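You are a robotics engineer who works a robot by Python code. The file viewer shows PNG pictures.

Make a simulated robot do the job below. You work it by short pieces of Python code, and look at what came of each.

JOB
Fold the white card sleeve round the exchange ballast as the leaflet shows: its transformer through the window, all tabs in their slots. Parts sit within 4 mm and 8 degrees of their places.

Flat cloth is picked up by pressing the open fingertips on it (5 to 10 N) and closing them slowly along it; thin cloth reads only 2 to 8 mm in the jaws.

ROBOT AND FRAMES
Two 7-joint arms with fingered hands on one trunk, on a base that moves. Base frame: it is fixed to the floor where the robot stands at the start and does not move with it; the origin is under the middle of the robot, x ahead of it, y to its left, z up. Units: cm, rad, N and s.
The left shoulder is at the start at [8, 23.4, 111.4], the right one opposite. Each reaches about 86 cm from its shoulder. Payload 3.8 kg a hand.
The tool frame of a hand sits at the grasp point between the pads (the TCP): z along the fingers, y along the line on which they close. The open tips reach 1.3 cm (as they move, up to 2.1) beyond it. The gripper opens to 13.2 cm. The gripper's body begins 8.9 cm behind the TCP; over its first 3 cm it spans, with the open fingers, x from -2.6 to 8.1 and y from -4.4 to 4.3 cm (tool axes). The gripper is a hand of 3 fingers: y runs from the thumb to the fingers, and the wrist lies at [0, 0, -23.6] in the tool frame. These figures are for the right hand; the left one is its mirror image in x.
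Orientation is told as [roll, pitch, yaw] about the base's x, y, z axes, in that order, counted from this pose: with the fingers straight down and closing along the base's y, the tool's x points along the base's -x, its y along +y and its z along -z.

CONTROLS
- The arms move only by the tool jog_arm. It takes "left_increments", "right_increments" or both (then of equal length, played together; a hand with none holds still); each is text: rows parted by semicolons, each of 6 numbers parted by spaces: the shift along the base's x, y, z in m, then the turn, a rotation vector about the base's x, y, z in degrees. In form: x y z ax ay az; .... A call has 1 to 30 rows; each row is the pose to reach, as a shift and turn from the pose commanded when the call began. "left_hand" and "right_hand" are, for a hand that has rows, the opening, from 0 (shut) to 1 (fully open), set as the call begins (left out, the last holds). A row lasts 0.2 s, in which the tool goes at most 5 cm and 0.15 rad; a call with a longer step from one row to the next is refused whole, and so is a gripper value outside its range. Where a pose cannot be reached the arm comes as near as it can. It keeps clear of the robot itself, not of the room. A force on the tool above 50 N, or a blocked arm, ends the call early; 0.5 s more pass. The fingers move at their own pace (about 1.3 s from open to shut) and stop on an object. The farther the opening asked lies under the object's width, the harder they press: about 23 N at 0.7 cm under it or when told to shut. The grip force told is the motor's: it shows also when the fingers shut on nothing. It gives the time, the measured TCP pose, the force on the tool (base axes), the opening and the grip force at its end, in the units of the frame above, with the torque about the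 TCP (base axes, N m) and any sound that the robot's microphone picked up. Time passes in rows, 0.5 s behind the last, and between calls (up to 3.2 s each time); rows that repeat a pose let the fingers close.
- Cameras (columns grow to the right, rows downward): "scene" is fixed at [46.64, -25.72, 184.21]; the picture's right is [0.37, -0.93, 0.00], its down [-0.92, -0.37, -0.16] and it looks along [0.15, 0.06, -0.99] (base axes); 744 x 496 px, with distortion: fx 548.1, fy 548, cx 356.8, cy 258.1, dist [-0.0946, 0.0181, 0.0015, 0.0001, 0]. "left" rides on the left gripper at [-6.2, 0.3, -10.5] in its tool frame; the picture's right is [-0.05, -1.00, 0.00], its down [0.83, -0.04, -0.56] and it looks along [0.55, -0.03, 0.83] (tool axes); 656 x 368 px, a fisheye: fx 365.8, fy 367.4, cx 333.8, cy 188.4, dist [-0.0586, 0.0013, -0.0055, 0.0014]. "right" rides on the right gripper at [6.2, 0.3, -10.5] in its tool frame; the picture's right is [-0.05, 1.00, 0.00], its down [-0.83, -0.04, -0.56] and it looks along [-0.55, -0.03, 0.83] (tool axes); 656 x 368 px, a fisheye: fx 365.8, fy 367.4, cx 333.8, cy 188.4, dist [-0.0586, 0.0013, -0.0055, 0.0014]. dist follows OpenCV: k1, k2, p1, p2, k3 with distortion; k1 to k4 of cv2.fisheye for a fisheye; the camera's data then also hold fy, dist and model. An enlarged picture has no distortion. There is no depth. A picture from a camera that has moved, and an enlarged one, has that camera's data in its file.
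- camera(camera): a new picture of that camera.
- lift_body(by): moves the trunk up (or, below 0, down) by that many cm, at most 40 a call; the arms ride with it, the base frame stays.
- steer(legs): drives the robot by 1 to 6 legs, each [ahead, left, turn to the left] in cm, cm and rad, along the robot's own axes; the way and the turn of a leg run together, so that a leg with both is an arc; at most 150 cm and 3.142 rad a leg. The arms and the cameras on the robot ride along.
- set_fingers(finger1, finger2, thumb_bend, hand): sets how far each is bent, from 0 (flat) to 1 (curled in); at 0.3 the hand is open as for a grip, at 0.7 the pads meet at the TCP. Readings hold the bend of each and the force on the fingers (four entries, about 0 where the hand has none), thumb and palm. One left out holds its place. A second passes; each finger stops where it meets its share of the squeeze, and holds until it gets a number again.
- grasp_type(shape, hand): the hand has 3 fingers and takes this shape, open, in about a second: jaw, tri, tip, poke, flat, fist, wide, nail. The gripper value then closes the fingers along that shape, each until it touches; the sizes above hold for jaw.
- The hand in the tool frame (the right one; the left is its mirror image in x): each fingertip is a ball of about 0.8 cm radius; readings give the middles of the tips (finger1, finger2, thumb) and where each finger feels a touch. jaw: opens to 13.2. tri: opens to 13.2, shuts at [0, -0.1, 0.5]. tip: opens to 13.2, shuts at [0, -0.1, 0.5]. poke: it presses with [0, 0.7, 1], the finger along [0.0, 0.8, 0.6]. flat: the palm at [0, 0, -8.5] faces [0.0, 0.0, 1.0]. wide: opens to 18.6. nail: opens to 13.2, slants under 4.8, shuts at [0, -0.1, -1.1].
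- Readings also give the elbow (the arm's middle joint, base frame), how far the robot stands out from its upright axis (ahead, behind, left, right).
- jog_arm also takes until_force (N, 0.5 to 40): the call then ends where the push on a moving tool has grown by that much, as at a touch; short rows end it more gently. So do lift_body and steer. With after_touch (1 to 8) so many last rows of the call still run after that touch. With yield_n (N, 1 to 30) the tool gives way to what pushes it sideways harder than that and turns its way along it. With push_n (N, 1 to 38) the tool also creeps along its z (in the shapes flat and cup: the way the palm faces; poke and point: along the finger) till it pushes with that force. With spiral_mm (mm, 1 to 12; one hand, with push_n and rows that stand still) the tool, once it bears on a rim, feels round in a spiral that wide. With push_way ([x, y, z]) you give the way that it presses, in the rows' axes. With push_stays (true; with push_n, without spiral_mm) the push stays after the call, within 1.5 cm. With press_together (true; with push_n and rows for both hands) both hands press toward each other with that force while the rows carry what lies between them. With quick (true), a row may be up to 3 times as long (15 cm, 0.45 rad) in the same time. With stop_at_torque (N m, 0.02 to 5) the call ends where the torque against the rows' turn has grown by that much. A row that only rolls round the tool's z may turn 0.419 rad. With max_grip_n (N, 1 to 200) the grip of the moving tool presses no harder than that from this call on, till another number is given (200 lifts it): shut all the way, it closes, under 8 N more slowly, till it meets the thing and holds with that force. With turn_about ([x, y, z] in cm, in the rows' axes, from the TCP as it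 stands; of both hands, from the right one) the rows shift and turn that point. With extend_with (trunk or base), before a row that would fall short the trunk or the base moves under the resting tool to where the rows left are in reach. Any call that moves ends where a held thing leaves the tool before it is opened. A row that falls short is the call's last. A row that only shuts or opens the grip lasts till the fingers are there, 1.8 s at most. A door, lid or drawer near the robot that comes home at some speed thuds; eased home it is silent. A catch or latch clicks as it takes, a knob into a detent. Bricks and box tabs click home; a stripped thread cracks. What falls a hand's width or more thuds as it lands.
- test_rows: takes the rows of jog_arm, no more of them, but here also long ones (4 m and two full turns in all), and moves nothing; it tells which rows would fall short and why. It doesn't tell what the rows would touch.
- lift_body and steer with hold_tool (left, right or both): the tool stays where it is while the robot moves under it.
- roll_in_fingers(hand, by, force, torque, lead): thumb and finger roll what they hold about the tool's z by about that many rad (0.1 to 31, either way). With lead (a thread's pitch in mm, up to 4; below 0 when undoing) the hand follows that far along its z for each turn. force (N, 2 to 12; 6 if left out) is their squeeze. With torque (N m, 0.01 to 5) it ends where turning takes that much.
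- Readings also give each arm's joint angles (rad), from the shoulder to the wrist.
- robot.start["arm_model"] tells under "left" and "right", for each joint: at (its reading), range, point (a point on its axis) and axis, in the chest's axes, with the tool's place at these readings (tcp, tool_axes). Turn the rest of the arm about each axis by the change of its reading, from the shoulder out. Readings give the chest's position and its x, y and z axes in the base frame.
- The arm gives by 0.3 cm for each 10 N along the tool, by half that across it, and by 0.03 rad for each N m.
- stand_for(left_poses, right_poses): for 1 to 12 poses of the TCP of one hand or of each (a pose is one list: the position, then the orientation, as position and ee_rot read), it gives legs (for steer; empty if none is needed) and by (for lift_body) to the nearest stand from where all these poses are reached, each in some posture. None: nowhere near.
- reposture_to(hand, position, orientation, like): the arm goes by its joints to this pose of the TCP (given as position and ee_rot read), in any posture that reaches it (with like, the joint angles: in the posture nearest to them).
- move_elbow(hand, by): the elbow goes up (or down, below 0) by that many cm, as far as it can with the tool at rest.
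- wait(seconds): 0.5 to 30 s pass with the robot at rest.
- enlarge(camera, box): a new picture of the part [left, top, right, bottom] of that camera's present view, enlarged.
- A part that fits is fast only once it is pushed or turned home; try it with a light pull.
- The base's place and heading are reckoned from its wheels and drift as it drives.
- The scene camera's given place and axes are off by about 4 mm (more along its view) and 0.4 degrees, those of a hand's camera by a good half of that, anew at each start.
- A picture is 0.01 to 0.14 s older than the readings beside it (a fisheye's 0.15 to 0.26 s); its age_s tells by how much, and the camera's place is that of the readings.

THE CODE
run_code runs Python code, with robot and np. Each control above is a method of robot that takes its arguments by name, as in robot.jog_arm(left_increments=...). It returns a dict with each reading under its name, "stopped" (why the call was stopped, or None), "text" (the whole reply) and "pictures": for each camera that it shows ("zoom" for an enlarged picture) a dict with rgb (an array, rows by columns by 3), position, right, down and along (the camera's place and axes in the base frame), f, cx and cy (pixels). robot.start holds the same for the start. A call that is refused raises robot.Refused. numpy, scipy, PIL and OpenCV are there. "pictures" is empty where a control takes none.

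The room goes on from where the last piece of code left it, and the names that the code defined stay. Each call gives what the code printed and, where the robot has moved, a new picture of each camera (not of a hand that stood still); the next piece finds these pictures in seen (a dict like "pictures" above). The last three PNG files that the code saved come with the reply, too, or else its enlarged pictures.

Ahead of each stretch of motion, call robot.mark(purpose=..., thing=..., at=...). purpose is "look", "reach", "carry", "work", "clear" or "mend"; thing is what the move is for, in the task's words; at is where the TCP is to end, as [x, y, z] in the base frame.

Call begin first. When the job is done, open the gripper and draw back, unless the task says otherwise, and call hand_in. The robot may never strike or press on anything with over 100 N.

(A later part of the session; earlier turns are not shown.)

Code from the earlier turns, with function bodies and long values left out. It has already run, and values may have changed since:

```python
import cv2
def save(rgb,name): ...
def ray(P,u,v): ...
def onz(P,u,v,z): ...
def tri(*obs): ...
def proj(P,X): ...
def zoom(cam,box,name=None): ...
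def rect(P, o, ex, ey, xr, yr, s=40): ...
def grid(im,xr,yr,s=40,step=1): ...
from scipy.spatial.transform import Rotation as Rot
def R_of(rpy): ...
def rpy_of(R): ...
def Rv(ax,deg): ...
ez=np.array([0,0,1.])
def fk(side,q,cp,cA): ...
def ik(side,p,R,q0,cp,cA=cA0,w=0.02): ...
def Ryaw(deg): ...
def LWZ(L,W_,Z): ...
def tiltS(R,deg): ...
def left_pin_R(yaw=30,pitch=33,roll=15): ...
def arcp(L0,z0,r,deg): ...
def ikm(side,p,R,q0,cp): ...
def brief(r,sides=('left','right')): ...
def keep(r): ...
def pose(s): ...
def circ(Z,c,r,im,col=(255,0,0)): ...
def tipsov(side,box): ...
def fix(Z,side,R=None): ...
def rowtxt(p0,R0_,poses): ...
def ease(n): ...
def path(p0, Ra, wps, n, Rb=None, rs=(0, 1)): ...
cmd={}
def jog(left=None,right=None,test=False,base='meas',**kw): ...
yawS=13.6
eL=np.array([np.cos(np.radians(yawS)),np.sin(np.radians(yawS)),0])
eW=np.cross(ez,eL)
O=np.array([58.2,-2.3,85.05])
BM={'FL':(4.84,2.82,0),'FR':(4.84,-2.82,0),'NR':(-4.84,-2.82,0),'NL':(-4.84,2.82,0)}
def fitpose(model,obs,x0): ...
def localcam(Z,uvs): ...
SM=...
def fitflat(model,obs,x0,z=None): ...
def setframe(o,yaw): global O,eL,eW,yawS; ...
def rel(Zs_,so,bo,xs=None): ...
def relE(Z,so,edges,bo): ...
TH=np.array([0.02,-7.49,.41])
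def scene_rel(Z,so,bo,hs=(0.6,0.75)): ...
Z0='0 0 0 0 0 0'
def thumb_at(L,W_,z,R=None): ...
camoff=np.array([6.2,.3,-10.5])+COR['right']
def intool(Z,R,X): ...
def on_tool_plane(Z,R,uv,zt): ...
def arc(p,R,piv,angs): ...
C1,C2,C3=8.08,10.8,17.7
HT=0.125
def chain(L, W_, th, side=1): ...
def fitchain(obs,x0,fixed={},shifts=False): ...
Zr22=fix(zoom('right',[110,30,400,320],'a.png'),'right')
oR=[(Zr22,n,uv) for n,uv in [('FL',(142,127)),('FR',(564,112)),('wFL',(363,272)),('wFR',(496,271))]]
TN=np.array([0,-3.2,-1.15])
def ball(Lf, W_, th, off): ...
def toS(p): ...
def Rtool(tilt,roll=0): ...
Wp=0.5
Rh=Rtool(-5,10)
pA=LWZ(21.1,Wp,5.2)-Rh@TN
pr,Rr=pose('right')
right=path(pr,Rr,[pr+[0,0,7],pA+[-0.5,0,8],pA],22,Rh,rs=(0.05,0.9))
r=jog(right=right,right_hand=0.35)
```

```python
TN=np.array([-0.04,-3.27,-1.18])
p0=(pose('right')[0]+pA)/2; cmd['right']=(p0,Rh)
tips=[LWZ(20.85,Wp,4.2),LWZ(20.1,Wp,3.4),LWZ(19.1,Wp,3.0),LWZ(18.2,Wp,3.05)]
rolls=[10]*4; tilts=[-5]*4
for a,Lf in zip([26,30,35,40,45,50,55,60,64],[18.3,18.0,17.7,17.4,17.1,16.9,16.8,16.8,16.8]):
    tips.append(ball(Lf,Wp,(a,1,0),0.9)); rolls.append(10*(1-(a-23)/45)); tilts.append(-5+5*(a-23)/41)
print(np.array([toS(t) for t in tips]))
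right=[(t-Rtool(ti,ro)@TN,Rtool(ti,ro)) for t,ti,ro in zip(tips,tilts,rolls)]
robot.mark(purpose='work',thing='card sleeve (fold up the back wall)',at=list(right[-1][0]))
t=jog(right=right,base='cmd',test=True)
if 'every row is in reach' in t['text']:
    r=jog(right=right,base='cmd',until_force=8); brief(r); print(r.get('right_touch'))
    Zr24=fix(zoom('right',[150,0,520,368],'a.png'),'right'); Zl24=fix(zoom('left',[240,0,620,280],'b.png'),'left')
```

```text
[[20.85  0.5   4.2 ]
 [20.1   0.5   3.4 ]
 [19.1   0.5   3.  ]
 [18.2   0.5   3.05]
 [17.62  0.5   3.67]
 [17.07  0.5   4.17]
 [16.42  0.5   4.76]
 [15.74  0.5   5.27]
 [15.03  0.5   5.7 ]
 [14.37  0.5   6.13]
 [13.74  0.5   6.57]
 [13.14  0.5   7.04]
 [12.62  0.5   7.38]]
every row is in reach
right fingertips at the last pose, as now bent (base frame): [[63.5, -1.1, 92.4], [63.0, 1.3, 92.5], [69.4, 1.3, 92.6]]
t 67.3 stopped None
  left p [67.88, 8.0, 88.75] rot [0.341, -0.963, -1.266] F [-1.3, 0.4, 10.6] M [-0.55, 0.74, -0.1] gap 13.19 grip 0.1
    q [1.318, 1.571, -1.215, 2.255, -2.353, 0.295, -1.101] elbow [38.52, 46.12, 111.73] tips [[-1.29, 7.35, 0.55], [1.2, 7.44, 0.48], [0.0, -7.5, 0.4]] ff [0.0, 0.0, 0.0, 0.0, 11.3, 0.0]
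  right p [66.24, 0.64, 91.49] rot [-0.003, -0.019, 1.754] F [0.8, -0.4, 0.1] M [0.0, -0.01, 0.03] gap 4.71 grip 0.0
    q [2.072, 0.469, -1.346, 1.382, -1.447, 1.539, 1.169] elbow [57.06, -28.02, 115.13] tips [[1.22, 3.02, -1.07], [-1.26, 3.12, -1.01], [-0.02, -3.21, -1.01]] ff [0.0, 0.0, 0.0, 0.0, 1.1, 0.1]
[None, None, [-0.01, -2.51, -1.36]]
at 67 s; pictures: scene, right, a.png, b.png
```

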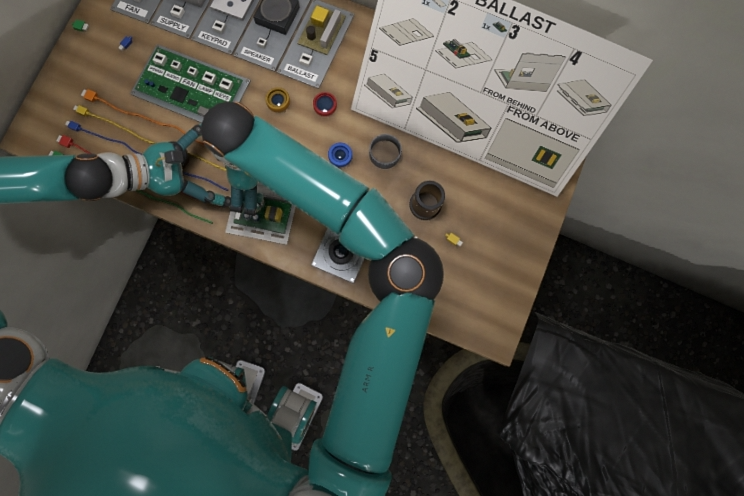

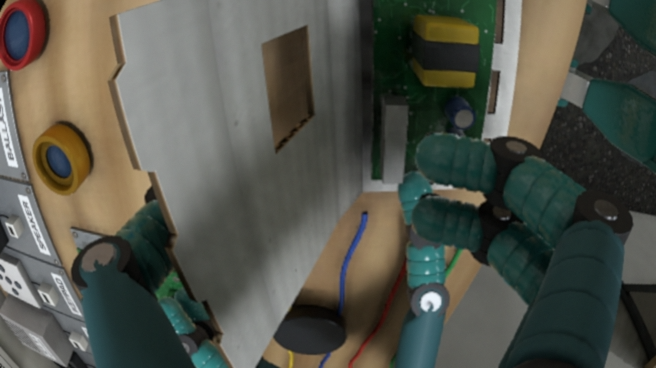

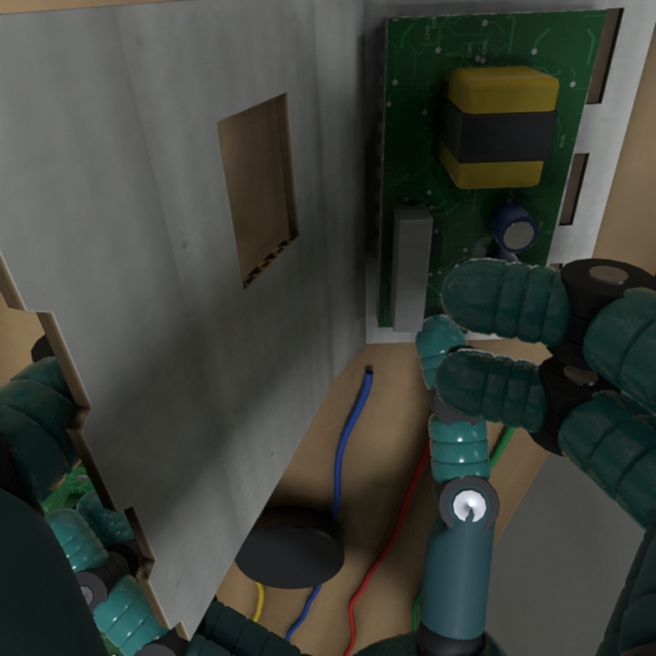

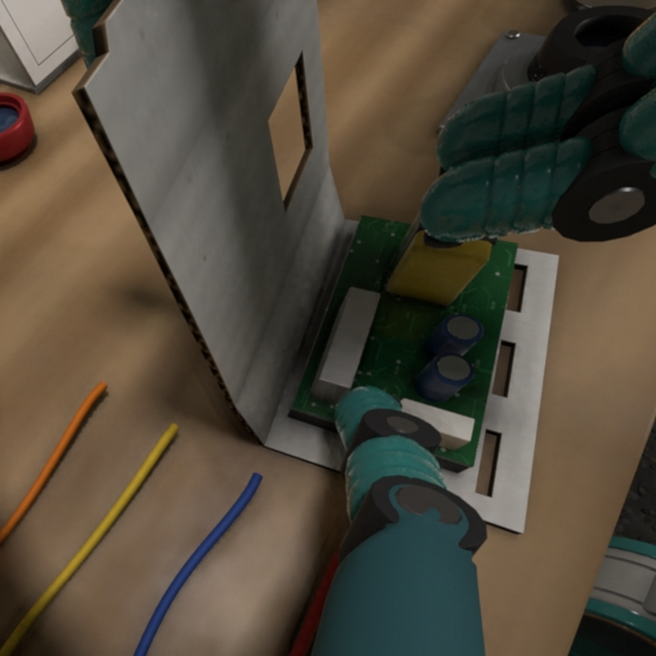

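```python
oLf=[(Zl24,n,uv) for n,uv in [('NL',(524,531)),('NR',(559,255)),('sLNL',(492,497)),('sRNR',(528,265)),('FL',(85,89)),('wFR',(302,51)),('wNR',(313,146)),('wNL',(287,210)),('wFL',(268,119))]]+[(Zl24,(8.08,5.87),(265,444)),(Zl24,(10.8,5.87),(233,404))]
xl=fitchain(oLf,[58,-2,85.2,12,55,10,0])
oRf=[(Zr24,n,uv) for n,uv in [('wFR',(218,122)),('wNR',(287,92)),('wNL',(299,236)),('wFL',(244,290)),('FL',(190,638)),('sRNR',(624,8)),('sRNL',(601,103)),('sMNR',(589,153)),('sMNL',(574,224))]]+[(Zr24,(8.08,5.87),(366,343))]
xr=fitchain(oRf,[57.2,-1.6,85.3,11,55,10,0])
t,R,e2=fitpose(BM,[(Zl24,n,uv) for n,uv in [('NL',(289,407)),('FL',(361,215)),('FR',(518,242)),('NR',(472,463)),('hFL',(350,287)),('hFR',(381,291)),('hNL',(320,379)),('cap1',(461,328)),('cap2',(452,368))]],np.r_[LWZ(4.6,0,1),0,0,np.radians(yawS-90)])
Rs=Rv(ez,xl[3]); print(Rs.T@(t-xl[:3]),Rot.from_matrix(Rs.T@R).as_euler('xyz',degrees=True),e2)
p,R=pose('right'); print('contact',toS(p+R@np.array(r['right_touch'][2])))
```

```text
[57.62 -1.95 84.84 10.65 59.05 10.49 -1.16] 2.9
[57.23 -1.46 85.18 10.51 60.26  8.48  0.68] 1.6
[ 4.75 -0.23  0.85] [ -0.02  -0.76 -90.77] 4.015981941959686
contact [11.79  0.55  7.56]
at 67 s; pictures: none, as the robot has not moved
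```

```python
t,R,e2=fitpose(BM,[(Zr24,n,uv) for n,uv in [('NL',(379,327)),('FL',(386,19)),('FR',(607,9)),('hFL',(397,209)),('hFR',(431,208)),('hNL',(395,331)),('cap1',(518,236)),('bFL',(460,112)),('bFR',(557,110)),('bNR',(553,162)),('bNL',(459,162))]],np.r_[LWZ(4.6,0,1),0,0,np.radians(yawS-90)])
Rs=Rv(ez,xr[3]); print(Rs.T@(t-xr[:3]),Rot.from_matrix(Rs.T@R).as_euler('xyz',degrees=True),e2)
Zr25=fix(zoom('right',[345,0,545,200],'a.png'),'right'); Zs25=zoom('scene',[215,175,315,245],'b.png')
```

```text
[ 4.72 -0.32  0.95] [ -1.36   0.77 -90.97] 11.402648735393274
at 67 s; pictures: a.png, b.png
```

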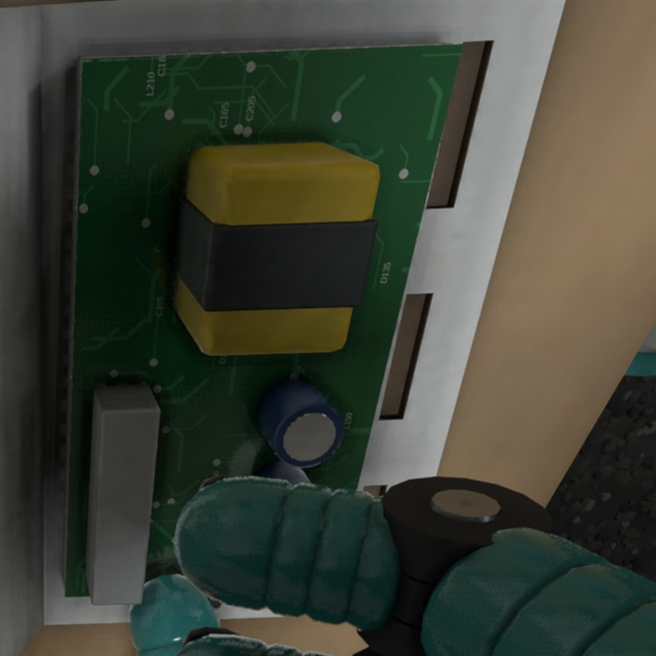

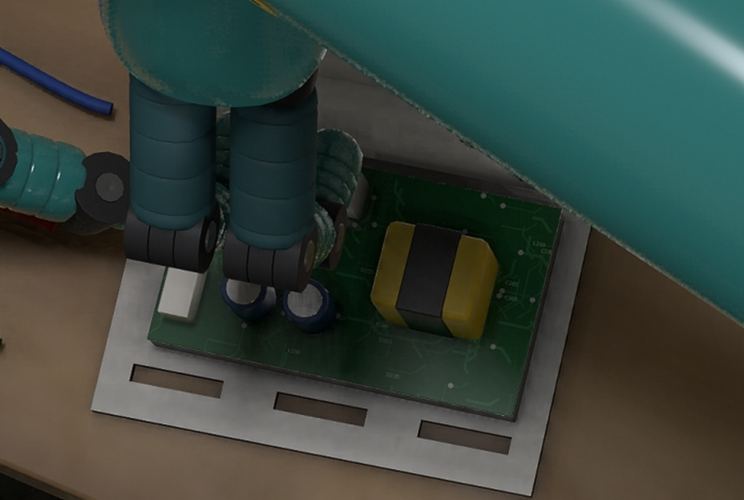

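```python
xs=scene_rel(Zs25,[('NL',(91,410)),('NR',(532,495)),('sLFL',(134,364)),('sRFR',(512,438)),('sRNR',(509,455)),('sMFL',(278,392))],[('FL',(560,208)),('FR',(513,414)),('NR',(148,339)),('cap1',(304,299))],hs=(0.7,))
Rs=Rv(ez,xs[3])
for n,uv in [('bottom FR',(516,421)),('bottom FL',(563,216)),('bottom NR',(154,346))]: print(n,Rs.T@(onz(Zs25,*uv,85.44)-xs[:3]))
for n,uv in [('FR',(513,414)),('FL',(560,208)),('NR',(148,339))]: print(n,[Rs.T@(onz(Zs25,*uv,85.44+h)-xs[:3]) for h in (0.6,0.7,0.8)])
p,R=pose('left'); print('left contact',toS(p+R@np.array(r['left_touch'][2])),'thumb',toS(p+R@TH))
```

```text
[57.78 -1.25 85.44 10.77] 1.1 h 0.7 [ 4.74 -0.22  0.7 ] -90.7 1.5
bottom FR [ 1.84 -5.04  0.  ]
bottom FL [ 7.44 -5.08  0.  ]
bottom NR [1.97 4.66 0.  ]
FR [array([ 1.9 , -5.03,  0.6 ]), array([ 1.88, -5.05,  0.7 ]), array([ 1.86, -5.07,  0.8 ])]
FL [array([ 7.49, -5.06,  0.6 ]), array([ 7.47, -5.08,  0.7 ]), array([ 7.45, -5.1 ,  0.8 ])]
NR [array([2.01, 4.69, 0.6 ]), array([1.99, 4.66, 0.7 ]), array([1.98, 4.63, 0.8 ])]
left contact [5.13 3.81 0.9 ] thumb [5.67 4.34 1.78]
at 67 s; pictures: none, as the robot has not moved
```

```python
setframe([57.22,-1.58,85.28],10.6)
MID=np.array([0,-0.1,-1.12])
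def pinchpose(th,tau,Lf=16.7,comp=0,Wq=None):
    R=Rtool(tau); c=chain(Lf,Wp if Wq is None else Wq,th,0); ch=c-np.array([C1,c[1],-HT]); c=c-comp*ch/np.linalg.norm(ch)
    return LWZ(*c)-R@MID,R
pr,Rr=pose('right'); cmd['right']=((pr+cmd['right'][0])/2,cmd['right'][1])
pP,RP=pinchpose((80,9,0),0); print(toS(pr),toS(pP))
plan=[((84,10),8,0),((87,12),15,.05),((88,17),23,.12),((88,24),31,.14),((89,31),38,.1),((91,38),43,.05),((94,44),47,0),((97,49),50,0),((100,53),52,0)]
right=path(cmd['right'][0],cmd['right'][1],[pP],3,RP)+[(pP,RP)]*2
t=jog(right=right+[pinchpose((*th,0),tau,comp=c) for th,tau,c in plan],base='cmd',test=True)
r=jog(right=right,base='cmd',right_hand=0.0,max_grip_n=14); brief(r); print(r.get('right_touch'))
Zr26=fix(zoom('right',[150,0,520,368],'a.png'),'right'); Zl26=fix(zoom('left',[300,0,620,280],'b.png'),'left')
```

```text
[9.27 0.52 6.21] [8.56 0.5  7.33]
every row is in reach
right fingertips at the last pose, as now bent (base frame): [[57.8, -2.1, 87.9], [57.4, 0.3, 87.9], [61.4, -0.2, 92.8]]
t 68.7 stopped None
  left p [67.88, 8.0, 88.75] rot [0.338, -0.964, -1.262] F [-1.7, 0.5, 11.2] M [-0.53, 0.73, -0.07] gap 13.18 grip 0.0
    q [1.316, 1.571, -1.213, 2.255, -2.354, 0.297, -1.1] elbow [38.52, 46.12, 111.73] tips [[-1.29, 7.35, 0.55], [1.2, 7.44, 0.48], [0.0, -7.5, 0.4]] ff [0.1, 0.0, 0.1, 0.0, 11.3, 0.1]
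  right p [65.53, 0.59, 92.65] rot [0.0, -0.006, 1.756] F [1.0, 0.6, -0.2] M [-0.02, 0.04, -0.02] gap 3.0 grip 0.1
    q [2.093, 0.471, -1.339, 1.398, -1.429, 1.566, 1.189] elbow [56.98, -28.09, 115.89] tips [[1.24, 1.36, -1.05], [-1.18, 1.25, -1.01], [0.03, -3.42, -1.06]] ff [0.2, 0.1, 0.0, 0.0, 0.7, 0.0]
[None, None, [-0.02, -2.61, -1.31]]
at 70 s; pictures: scene, right, a.png, b.png
```

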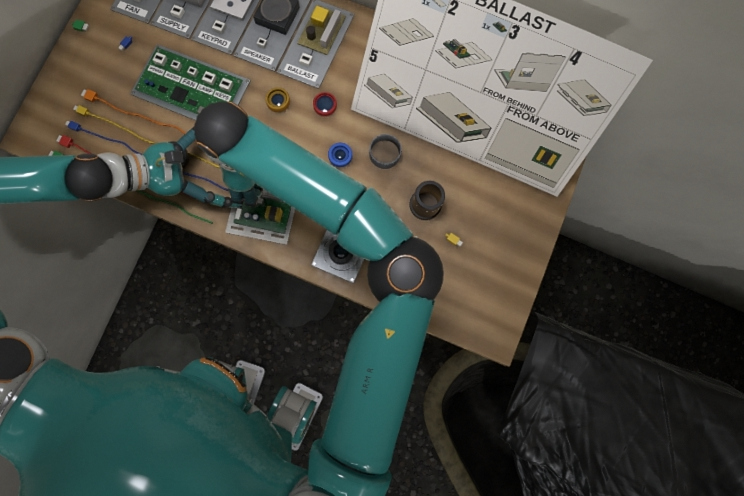

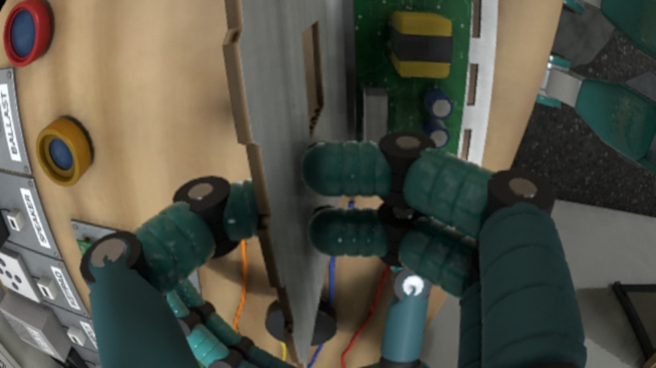

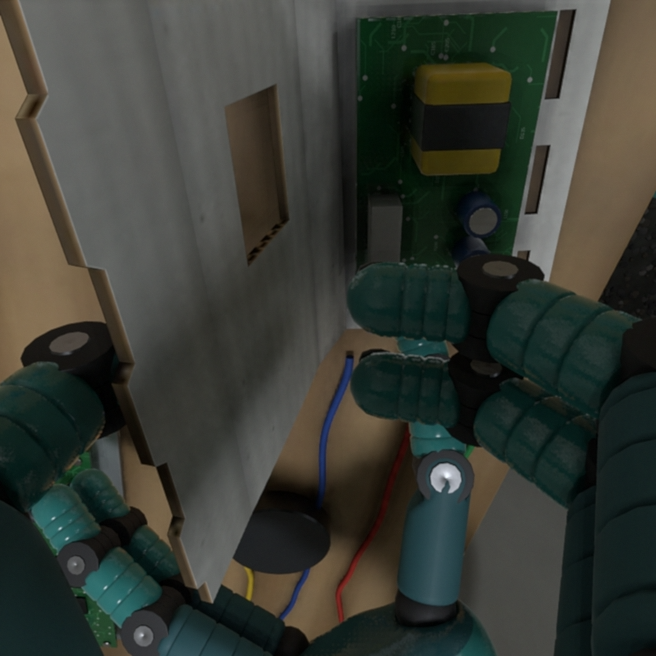

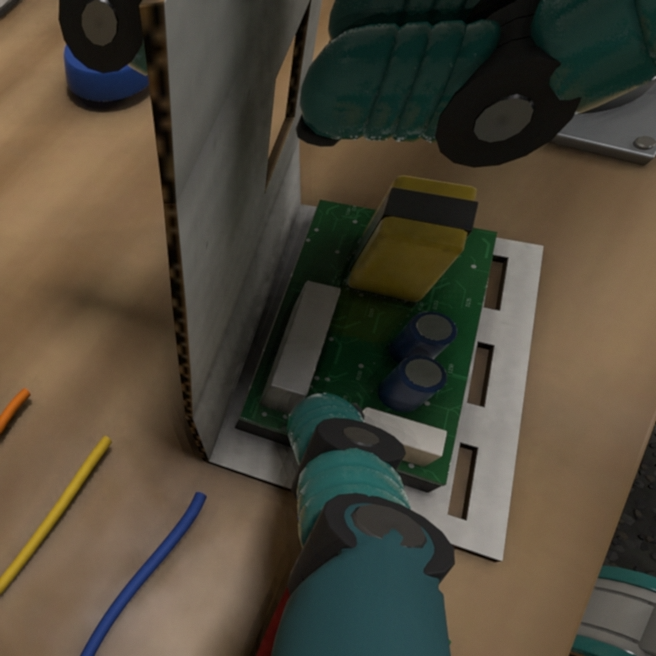

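```python
r=keep(robot.wait(seconds=0.5)); brief(r,['right']); print(r.get('right_touch'), r['right_bend'])
```

```text
t 70.8 stopped None
  right p [65.41, 0.67, 92.81] rot [0.0, -0.006, 1.756] F [-0.2, -0.4, 2.3] M [-0.01, 0.05, -0.04] gap 0.0 grip 13.9
    q [2.094, 0.473, -1.337, 1.398, -1.428, 1.567, 1.19] elbow [56.67, -28.38, 116.12] tips [[1.23, -0.34, -1.32], [-1.15, -0.33, -1.33], [-0.04, -1.84, -1.32]] ff [5.0, 4.8, 0.0, 0.1, 10.0, 0.0]
[[1.03, -0.92, -0.8], [-1.16, -0.88, -0.83], [0.03, -1.29, -1.28]] [0.8, 0.8, 0.51]
at 71 s; pictures: scene
```

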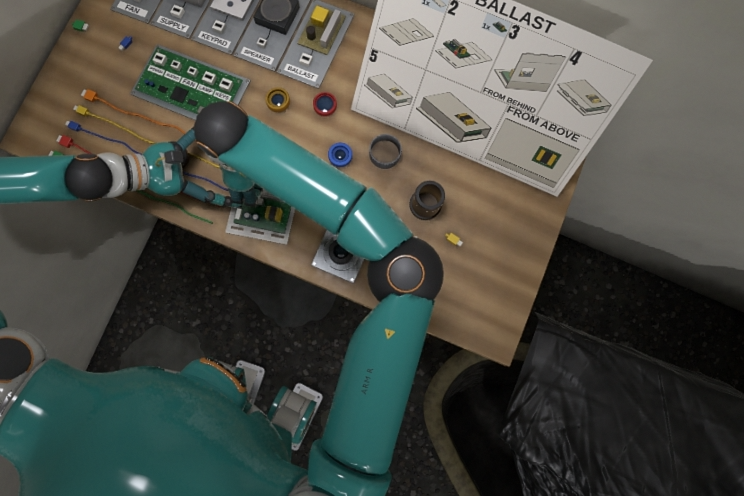

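```python
Zr27=fix(zoom('right',[150,0,520,368],'a.png'),'right'); Zl27=fix(zoom('left',[300,0,620,280],'b.png'),'left')
p,R=pose('right'); print(toS(p+R@np.array([0,-1.1,-1.3])))
```

```text
[9.56 0.7  8.83]
at 71 s; pictures: a.png, b.png
```

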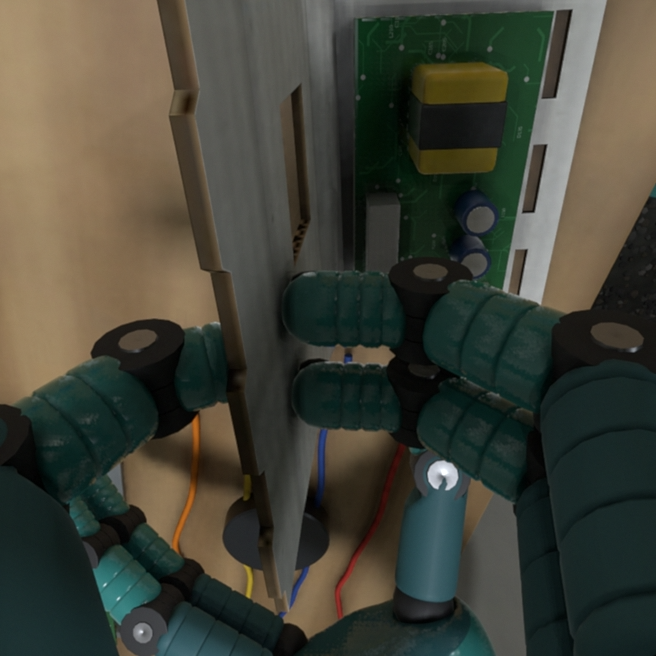

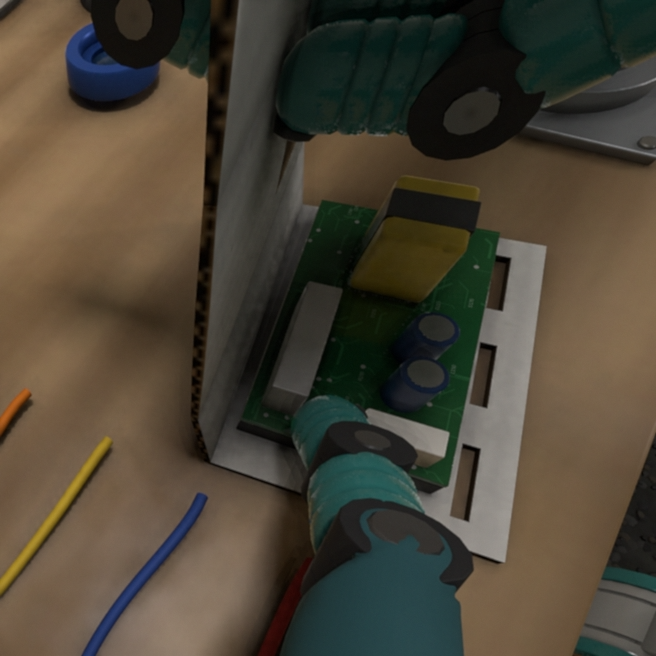

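```python
oRf=[(Zr27,n,uv) for n,uv in [('wFR',(281,98)),('wNR',(302,84)),('wNL',(311,217)),('wFL',(295,268)),('FL',(289,611)),('sRNR',(572,9)),('sRNL',(556,97)),('sMNR',(546,144)),('sMNL',(537,212))]]+[(Zr27,(20.22,-1.15),(230,271)),(Zr27,(20.22,2.7),(266,473))]
xr=fitchain(oRf,[57.2,-1.6,85.3,11,70,15,0],{2:85.25,3:10.6})
oLf=[(Zl27,n,uv) for n,uv in [('NL',(506,559)),('NR',(547,245)),('sLNL',(469,522)),('sRNR',(510,257))]]+[(Zl27,(8.08,5.87),(211,461)),(Zl27,(10.8,5.87),(197,405),0),(Zl27,(10.8,-5.87),(303,160))]
xl=fitchain(oLf,[57.6,-2,84.8,11,70,15,0],{5:xr[5],6:0})
c=Rv(ez,xr[3]).T@(intool(Zr27,R,xr[:3])*0+ (Zr27['position']+R@(np.array([0,-1.1,-1.3])-camoff))-xr[:3]); print('pinch in the sleeve frame by the camera',c, np.hypot(c[0]-C1,c[2]+HT))
for Lf in (16.6,16.9,17.2): print(Lf,chain(Lf,0,xr[4:7],0))
```

```text
[57.35 -1.43 85.01 10.59 73.   11.54 -5.64] 94.2
[57.57 -2.02 84.75 10.82 71.57 11.54  0.  ] 19.0
pinch in the sleeve frame by the camera [9.46 0.61 8.96] 9.18698614239787
16.6 [9.43 0.   8.25]
16.9 [9.46 0.   8.55]
17.2 [9.48 0.   8.85]
at 71 s; pictures: none, as the robot has not moved
```

```python
def overlay(Z,x,name=None):
    im=Z['rgb'].copy()
    def P(L,W_,s=1): return tuple(int(round(v)) for v in proj(Z,x[:3]+Rv(ez,x[3])@chain(L,W_,x[4:7],s))[0])
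    def poly(pts,col,s=1):
        q=[P(*p,s) for p in pts]
        for a,b in zip(q[:-1],q[1:]): cv2.line(im,a,b,col,1,cv2.LINE_AA)
    for w in (5.87,-5.87): poly([(0,w),(C1,w),(C2,w),(C3,w),(20.22,w)],(255,0,0))
    for c in (0,C1,C2,C3): poly([(c,5.87),(c,-5.87)],(255,255,0))
    e=[(20.22,-5.87)]
    for wc in (-3.86,0,3.86): e+=[(20.22,wc-1.13),(20.54,wc-0.95),(20.54,wc+0.95),(20.22,wc+1.13)]; poly([(0.92,wc-1.21),(1.39,wc-1.21),(1.39,wc+1.21),(0.92,wc+1.21),(0.92,wc-1.21)],(0,255,255))
    poly(e+[(20.22,5.87)],(255,0,0)); poly([(12.75,-4.05),(12.75,-.64),(15.72,-.64),(15.72,-4.05),(12.75,-4.05)],(0,255,255))
    if name: save(im,name)
    return im
for o in oRf:
    m=SM[o[1]] if isinstance(o[1],str) else o[1]; print(o[1],proj(Zr27,xr[:3]+Rv(ez,xr[3])@chain(m[0],m[1],xr[4:7]))[0]-o[2])
overlay(Zr27,xr,'a.png'); overlay(Zl27,xl,'b.png');
```

```text
wFR [-0.23  7.12]
wNR [-0.73 -1.57]
wNL [-0.05  0.77]
wFL [ 0.8  -3.06]
FL [-7.54 -3.37]
sRNR [ 0.48 -1.64]
sRNL [ 0.09 -0.85]
sMNR [ 1.55 -1.63]
sMNL [-2.13 -0.95]
(20.22, -1.15) [ 5.1  94.18]
(20.22, 2.7) [-0.93 48.92]
at 71 s; pictures: a.png, b.png
```

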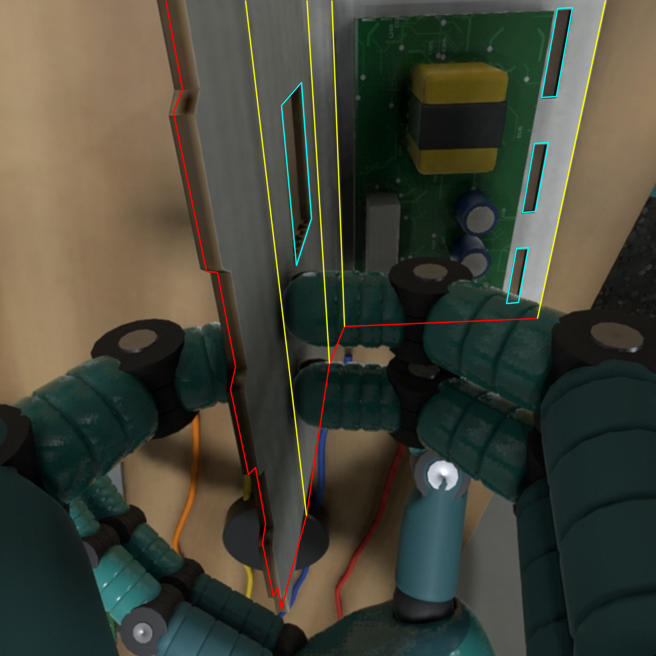

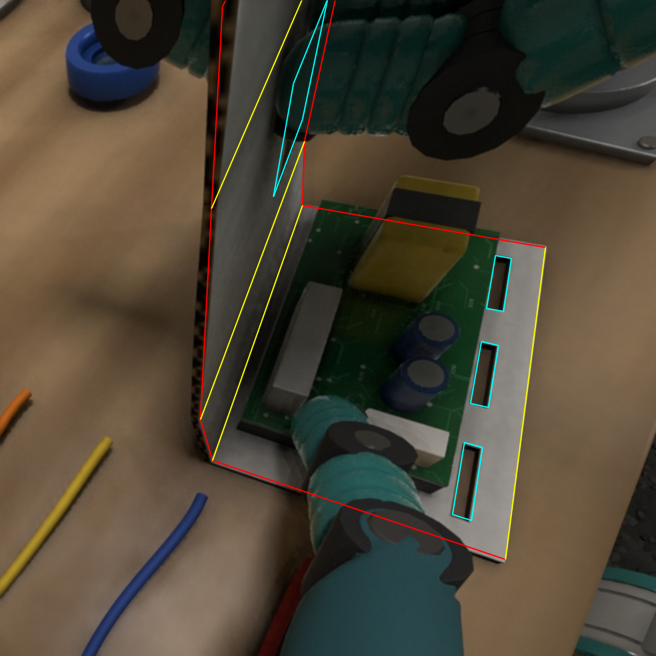

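```python
oRf=oRf[:-2]+[(Zr27,(20.22,-2.73),(230,271)),(Zr27,(20.22,1.13),(266,473)),(Zr27,(20.54,-4.81),(190,113)),(Zr27,(20.22,-4.99),(196,91))]
xr=fitchain(oRf,[57.2,-1.6,85.3,11,70,15,0])
c=Rv(ez,xr[3]).T@((Zr27['position']+R@(np.array([0,-1.1,-1.3])-camoff))-xr[:3]); print('pinch',c)
Lfs=np.arange(16,18,0.02); LfP=Lfs[np.argmin([np.linalg.norm((chain(l,0,xr[4:7],0)-c)[[0,2]]) for l in Lfs])]; print(LfP, chain(LfP,0,xr[4:7],0))
MID=np.array([0,-1.1,-1.3])
pr,Rr=pose('right'); pc=(pr+cmd['right'][0])/2; Rc=cmd['right'][1]; cmd['right']=(pc,Rc)
th0=(xr[4],xr[5],0); Wp=toS(pc+Rc@MID)[1]
dP=pc-pinchpose(th0,0,LfP)[0]; print('offset',dP,Wp)
plan=[((76,11),3,0),((81,10.5),6,0),((86,10.5),10,0),((89,11),13,0.02),((90,14),18,.05),((90,19),24,.1),((90,25),30,.1),((90,31),35,.07),((91,37),39,.03),((93,42),42,0),((96,46),44,0),((98,50),45,0),((100,53),45,0)]
rowsP=[(pinchpose((*th,0),tau,LfP,c_)[0]+dP,Rtool(tau)) for th,tau,c_ in plan]
for (th,tau,c_),(p_,R_) in zip(plan,rowsP): print(th,tau,toS(p_+R_@MID))
jog(right=rowsP,base='cmd',test=True);
```

```text
[57.38 -1.41 85.07 10.56 73.97 10.42 -1.26] 8.0
pinch [9.43 0.6  8.9 ]
17.239999999999974 [9.46 0.   8.9 ]
offset [ 0.15  0.03 -0.17] 0.602521487034158
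(76, 11) 3 [9.22 0.6  8.78]
(81, 10.5) 6 [8.49 0.6  8.83]
(86, 10.5) 10 [7.69 0.6  8.82]
(89, 11) 13 [7.16 0.6  8.75]
(90, 14) 18 [6.68 0.6  8.63]
(90, 19) 24 [6.15 0.6  8.42]
(90, 25) 30 [5.54 0.6  8.17]
(90, 31) 35 [4.94 0.6  7.88]
(91, 37) 39 [4.23 0.6  7.48]
(93, 42) 42 [3.53 0.6  6.98]
(96, 46) 44 [2.87 0.6  6.38]
(98, 50) 45 [2.39 0.6  5.81]
(100, 53) 45 [2.02 0.6  5.31]
every row is in reach
right fingertips at the last pose, as now bent (base frame): [[58.8, -1.9, 89.9], [58.4, 0.4, 89.9], [59.7, -0.5, 91.0]]
at 71 s; pictures: scene
```

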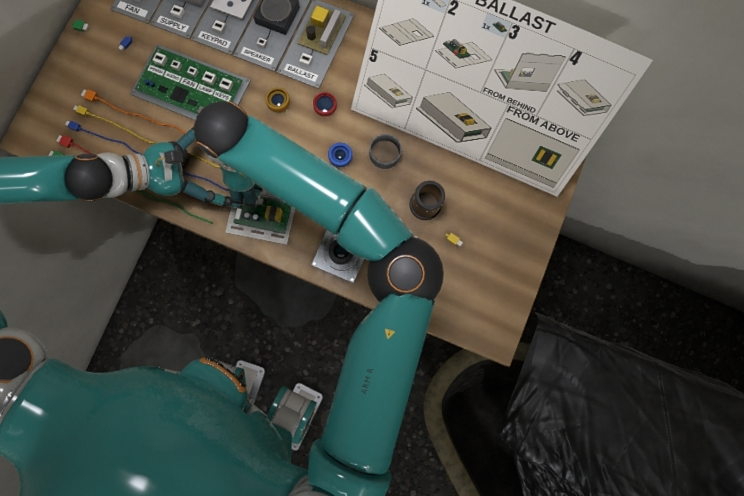

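```python
robot.mark(purpose='work',thing='card sleeve (back wall square, then fold the top over)',at=list(rowsP[-1][0]))
r=jog(right=rowsP[:8],base='cmd',until_force=12); brief(r); print(r.get('right_touch'))
Zr28=fix(zoom('right',[150,0,520,368],'a.png'),'right'); Zl28=fix(zoom('left',[380,0,656,276],'b.png'),'left')
```

```text
t 73.0 stopped None
  left p [67.83, 7.98, 88.76] rot [0.34, -0.962, -1.264] F [-1.2, 0.8, 10.4] M [-0.58, 0.75, -0.08] gap 13.2 grip 0.0
    q [1.312, 1.569, -1.211, 2.253, -2.358, 0.297, -1.098] elbow [38.52, 46.12, 111.73] tips [[-1.29, 7.35, 0.55], [1.2, 7.44, 0.48], [-0.06, -7.41, 0.49]] ff [0.0, 0.1, 0.0, 0.1, 11.5, 0.0]
  right p [61.79, -0.09, 91.5] rot [-0.612, -0.006, 1.762] F [-1.9, -0.8, 4.2] M [-0.03, 0.03, 0.02] gap 0.0 grip 14.1
    q [2.147, 0.567, -1.508, 2.087, -2.066, 1.468, 1.874] elbow [56.62, -30.61, 117.86] tips [[1.23, -0.34, -1.32], [-1.15, -0.33, -1.33], [-0.04, -1.84, -1.32]] ff [6.1, 5.4, 0.0, 0.0, 11.7, 0.0]
[[1.14, -0.9, -0.73], [-1.2, -0.9, -0.83], [-0.01, -1.27, -1.38]]
at 73 s; pictures: scene, right, a.png, b.png
```

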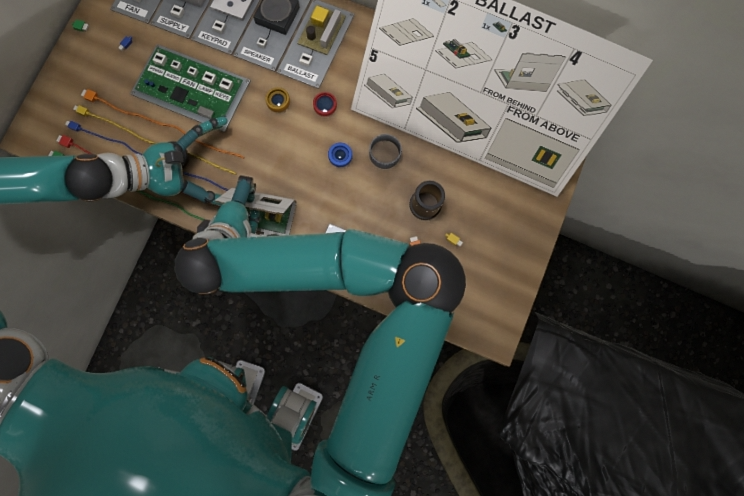

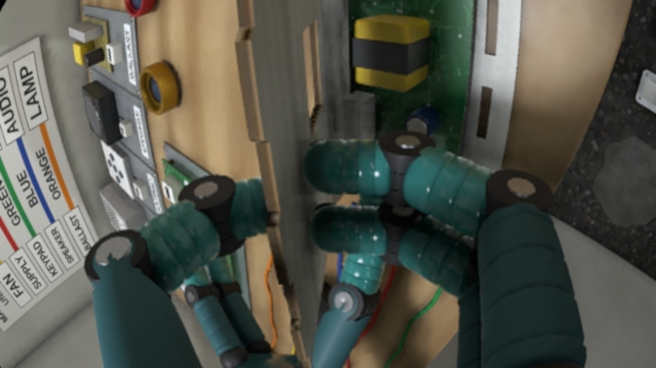

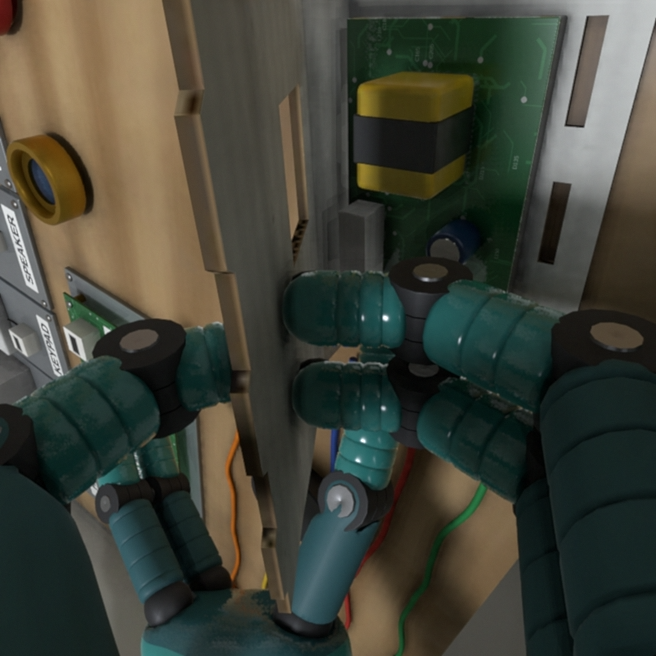

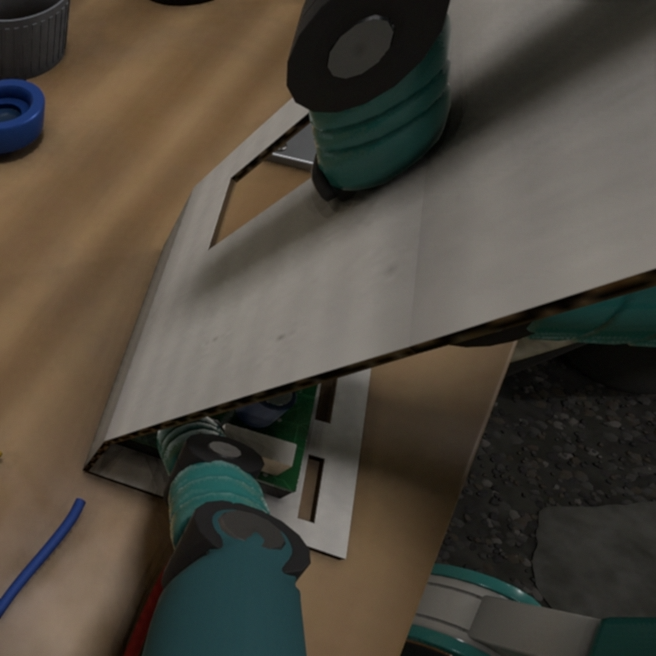

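```python
oLf=[(Zl28,n,uv) for n,uv in [('NL',(346,557)),('sLNL',(313,521)),('sLFL',(298,518)),('sLNR',(323,458)),('sMNL',(331,422))]]+[(Zl28,(10.8,5.87),(104,439),-1),(Zl28,(10.8,-5.87),(195,186),-1),(Zl28,'wNR',(231,178),-1),(Zl28,'wNL',(209,248),-1),(Zl28,(17.7,5.87),(413,345),-1),(Zl28,(8.08,5.87),(86,468),0)]
xl=fitchain(oLf,[57.6,-2,84.8,11,90,31,0],{6:0})
oRf=[(Zr28,n,uv) for n,uv in [('wFR',(279,104)),('wNR',(299,83)),('wNL',(309,216)),('FL',(291,611)),('sRNR',(609,15)),('sRNL',(584,127)),('sRFR',(587,15)),('sRFL',(566,127)),('sMNR',(571,182)),('sMNL',(554,264))]]+[(Zr28,(20.22,-2.73),(234,273)),(Zr28,(20.22,1.13),(269,476)),(Zr28,(20.54,-4.81),(196,114)),(Zr28,(20.22,-4.99),(202,91))]
xr=fitchain(oRf,[57.2,-1.6,85.3,11,90,31,0])
save(np.hstack([overlay(Zl28,xl),overlay(Zr28,xr)]),'a.png')
```

```text
[57.67 -1.93 84.87 10.61 95.79 24.68  0.  ] 1.9
[57.52 -1.51 85.17 10.56 96.35 23.76 -0.68] 4.6
at 73 s; pictures: a.png
```

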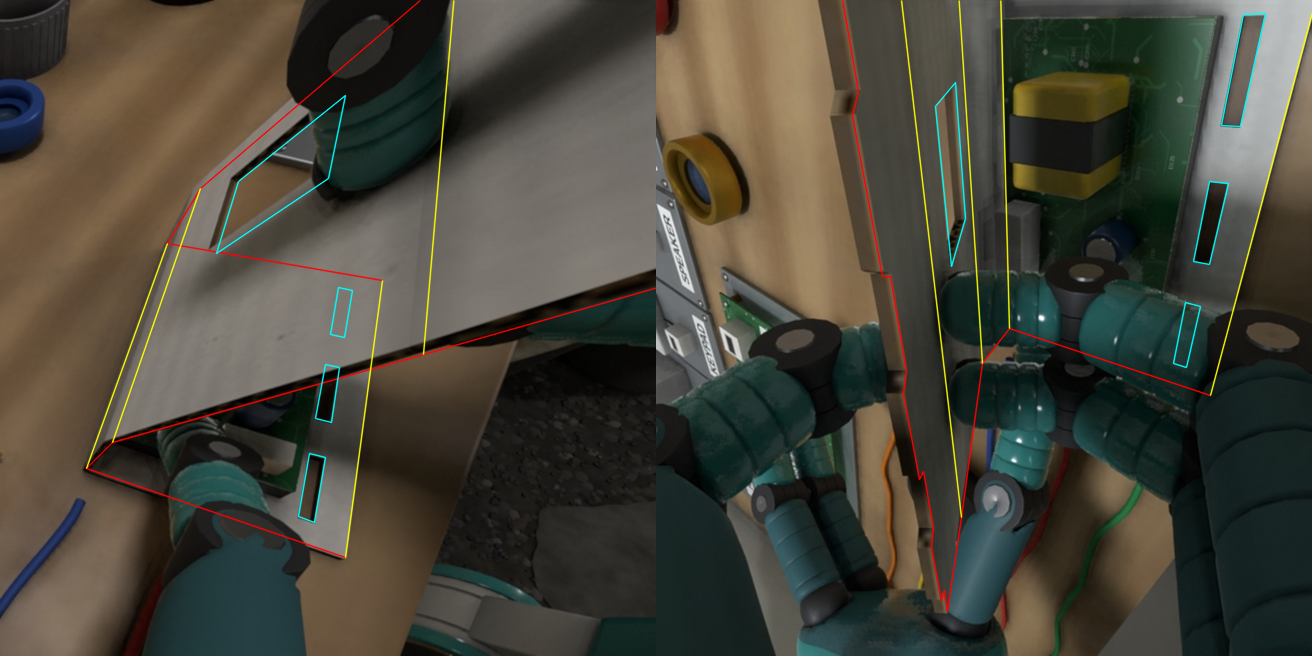

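```python
plan2=[((90,37),39,.06),((92,42),42,.05),((95,45),44,.03),((98,47),45,.02)]
rowsP=[(pinchpose((*th,0),tau,LfP,c_)[0]+dP,Rtool(tau)) for th,tau,c_ in plan2]
r=jog(right=rowsP,base='cmd',until_force=10); brief(r); print(r.get('right_touch'),r.get('left_touch'))
Zr29=fix(zoom('right',[150,0,520,368],'a.png'),'right'); Zl29=fix(zoom('left',[380,0,656,276],'b.png'),'left')
```

```text
t 74.6 stopped None
  left p [67.85, 8.0, 88.74] rot [0.34, -0.968, -1.261] F [-1.1, 0.2, 11.8] M [-0.62, 0.73, -0.11] gap 13.2 grip 0.1
    q [1.318, 1.574, -1.21, 2.257, -2.354, 0.295, -1.096] elbow [38.61, 46.32, 111.53] tips [[-1.29, 7.35, 0.55], [1.2, 7.44, 0.48], [0.01, -7.36, 0.46]] ff [0.1, 0.0, 0.0, 0.1, 15.6, 0.0]
  right p [59.78, -0.51, 89.88] rot [-0.79, -0.006, 1.763] F [-1.1, -0.6, 5.8] M [-0.01, -0.07, 0.02] gap 0.0 grip 14.0
    q [2.143, 0.492, -1.62, 2.229, -2.311, 1.595, 2.107] elbow [56.95, -28.5, 116.39] tips [[1.23, -0.34, -1.32], [-1.15, -0.33, -1.33], [-0.04, -1.84, -1.32]] ff [4.6, 4.7, 0.1, 0.1, 13.1, 0.0]
[[1.21, -0.91, -1.39], [-1.2, -0.87, -1.45], [-0.01, -1.26, -0.82]] [None, None, [0.52, -8.29, 1.13]]
at 75 s; pictures: scene, right, a.png, b.png
```

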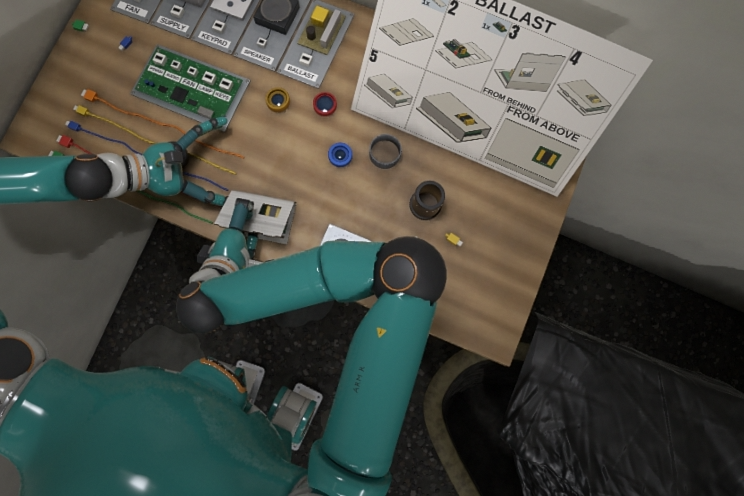

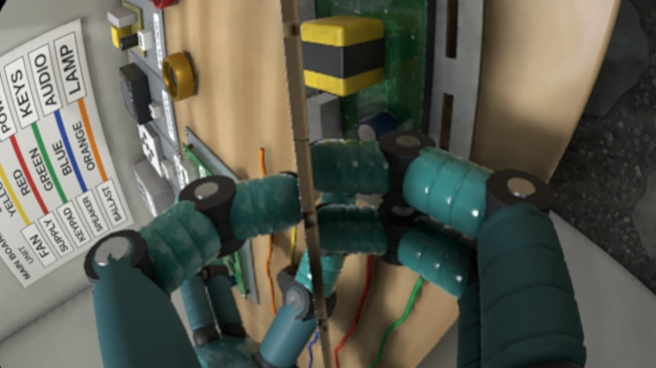

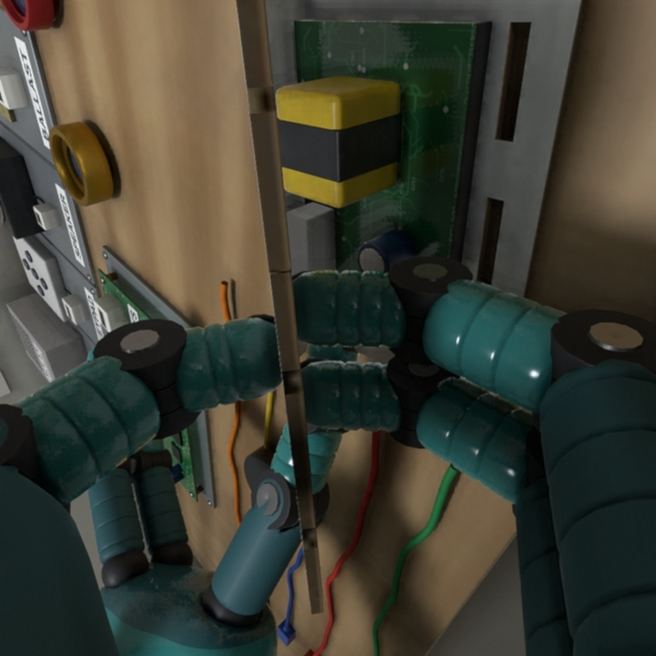

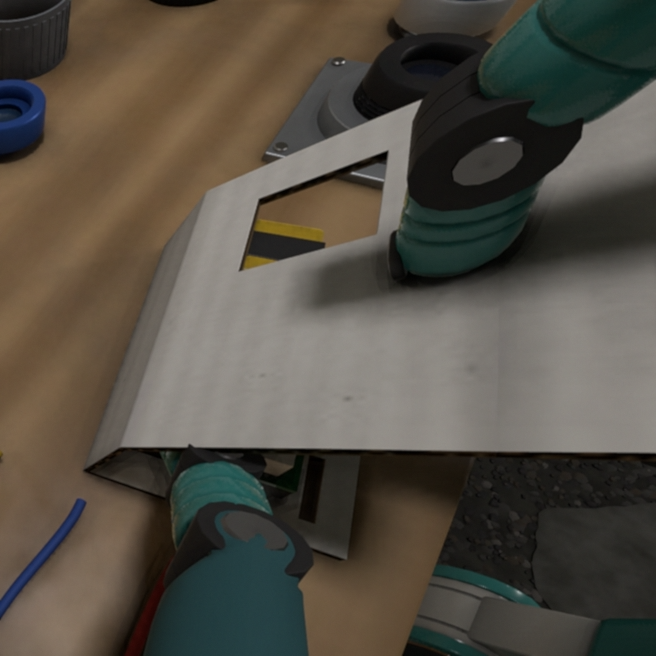

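```python
oLf=[(Zl29,n,uv) for n,uv in [('NL',(347,557)),('sLNL',(314,522)),('sLFL',(299,519))]]+[(Zl29,(10.8,5.87),(121,447),-1),(Zl29,(10.8,-5.87),(208,190),-1),(Zl29,'wNR',(259,198),-1),(Zl29,'wNL',(239,271),-1),(Zl29,'wFR',(389,151),-1),(Zl29,'wFL',(377,235),-1),(Zl29,(17.7,5.87),(497,452),-1),(Zl29,(8.08,5.87),(86,468),0)]
xl=fitchain(oLf,[57.6,-2,84.8,11,100,45,0],{6:0})
t,R,e2=fitpose(BM,[(Zr29,n,uv) for n,uv in [('FL',(295,20)),('FR',(478,22)),('bFR',(339,130)),('bNR',(339,183)),('hFR',(305,212))]],np.r_[LWZ(4.7,-.2,.7),0,0,np.radians(yawS-90)])
xs_,e=fitflat(SM,[(Zr29,n,uv) for n,uv in [('sRNR',(531,22)),('sRNL',(513,141)),('sRFR',(511,22)),('sRFL',(497,141)),('sMNR',(504,199)),('sMFR',(489,199))]],[57.4,-1.5,85.2,10.6],85.2)
print(xs_,e,Rv(ez,xs_[3]).T@(t-xs_[:3]),e2)
Zs29=zoom('scene',[205,170,315,250],'a.png')
```

```text
[ 57.57  -1.98  84.8   10.42 105.95  37.87   0.  ] 2.5
[57.27 -1.62 85.2  11.02] 4.0 [ 4.69 -0.35  0.8 ] 8.438985213351309
at 75 s; pictures: a.png
```

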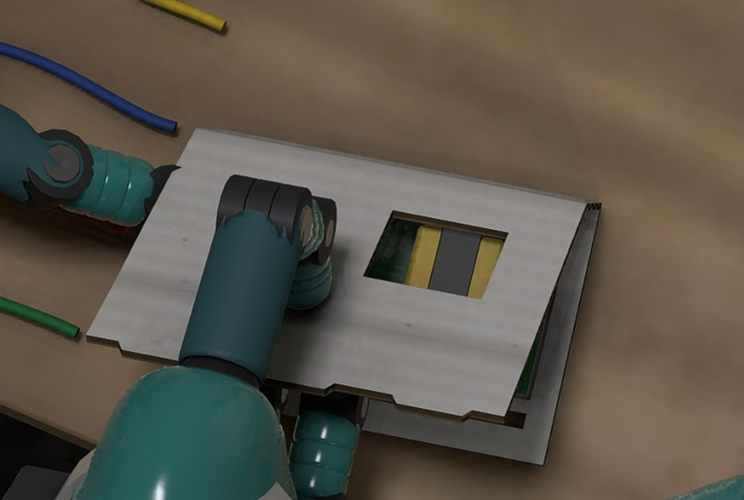

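```python
d=0.22*eW/100
rows=';'.join('%.5f %.5f 0 0 0 0'%(d[0]*k,d[1]*k) for k in (0.25,0.5,0.75,1,1))
r=keep(robot.jog_arm(left_increments=rows,push_n=16,push_way=[0,0,-1],push_stays=True)); brief(r,['left'])
setframe([57.3,-1.58,85.25],10.6)
pc,Rc=cmd['right']; dP=pc-pinchpose((105.5,38.5,0),45,LfP)[0]; print(dP)
plan3=[((101,42),45),((96,47),45),((90,53),45),((84,60),45),((78,67),45),((72,74),46)]
rowsP=[(pinchpose((*th,0),tau,LfP)[0]+dP,Rtool(tau)) for th,tau in plan3]
for (th,tau),(p_,R_) in zip(plan3,rowsP): print(th,tau,toS(p_+R_@MID))
r=jog(right=rowsP,base='cmd',until_force=14); brief(r); print(r.get('right_touch'),r.get('left_touch'))
Zr30=fix(zoom('right',[250,0,520,270],'a.png'),'right'); Zl30=fix(zoom('left',[380,0,656,276],'b.png'),'left'); Zs30=zoom('scene',[205,170,315,250],'c.png')
```

```text
t 76.0 stopped None
  left p [67.97, 8.12, 88.61] rot [0.33, -0.975, -1.249] F [0.1, -0.3, 15.9] M [-0.84, 1.03, 0.03] gap 13.14 grip 0.0
    q [1.309, 1.574, -1.206, 2.253, -2.356, 0.284, -1.091] elbow [38.47, 46.19, 111.33] tips [[-1.29, 7.35, 0.55], [1.2, 7.44, 0.48], [-0.01, -7.52, 0.39]] ff [0.0, 0.0, 0.0, 0.1, 18.2, 0.1]
[ 0.36  0.08 -0.17]
(101, 42) 45 [2.78 0.62 6.25]
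(96, 47) 45 [3.02 0.62 6.28]
(90, 53) 45 [3.3  0.62 6.3 ]
(84, 60) 45 [3.52 0.62 6.19]
(78, 67) 45 [3.74 0.62 6.06]
(72, 74) 46 [3.95 0.62 5.89]
t 77.8 stopped None
  left p [67.96, 8.11, 88.6] rot [0.327, -0.974, -1.25] F [0.6, -1.5, 15.7] M [-0.78, 0.96, 0.01] gap 13.1 grip 0.0
    q [1.311, 1.574, -1.208, 2.253, -2.353, 0.284, -1.093] elbow [38.47, 46.19, 111.33] tips [[-1.29, 7.35, 0.55], [1.2, 7.44, 0.48], [-0.01, -7.52, 0.39]] ff [0.0, 0.0, 0.0, 0.0, 15.7, 0.1]
  right p [61.15, -0.16, 89.53] rot [-0.81, -0.001, 1.758] F [-1.5, 0.3, 5.2] M [0.03, -0.13, -0.01] gap 0.0 grip 14.5
    q [2.135, 0.492, -1.632, 2.189, -2.339, 1.58, 2.084] elbow [56.78, -28.19, 116.34] tips [[1.23, -0.34, -1.32], [-1.18, -0.28, -1.45], [-0.04, -1.84, -1.32]] ff [5.3, 4.8, 0.0, 0.0, 13.4, 0.1]
[[1.23, -0.98, -1.44], [-1.19, -0.96, -1.43], [0.1, -1.33, -0.73]] [None, None, [0.51, -8.29, 1.12]]
at 78 s; pictures: scene, right, a.png, b.png, c.png
```

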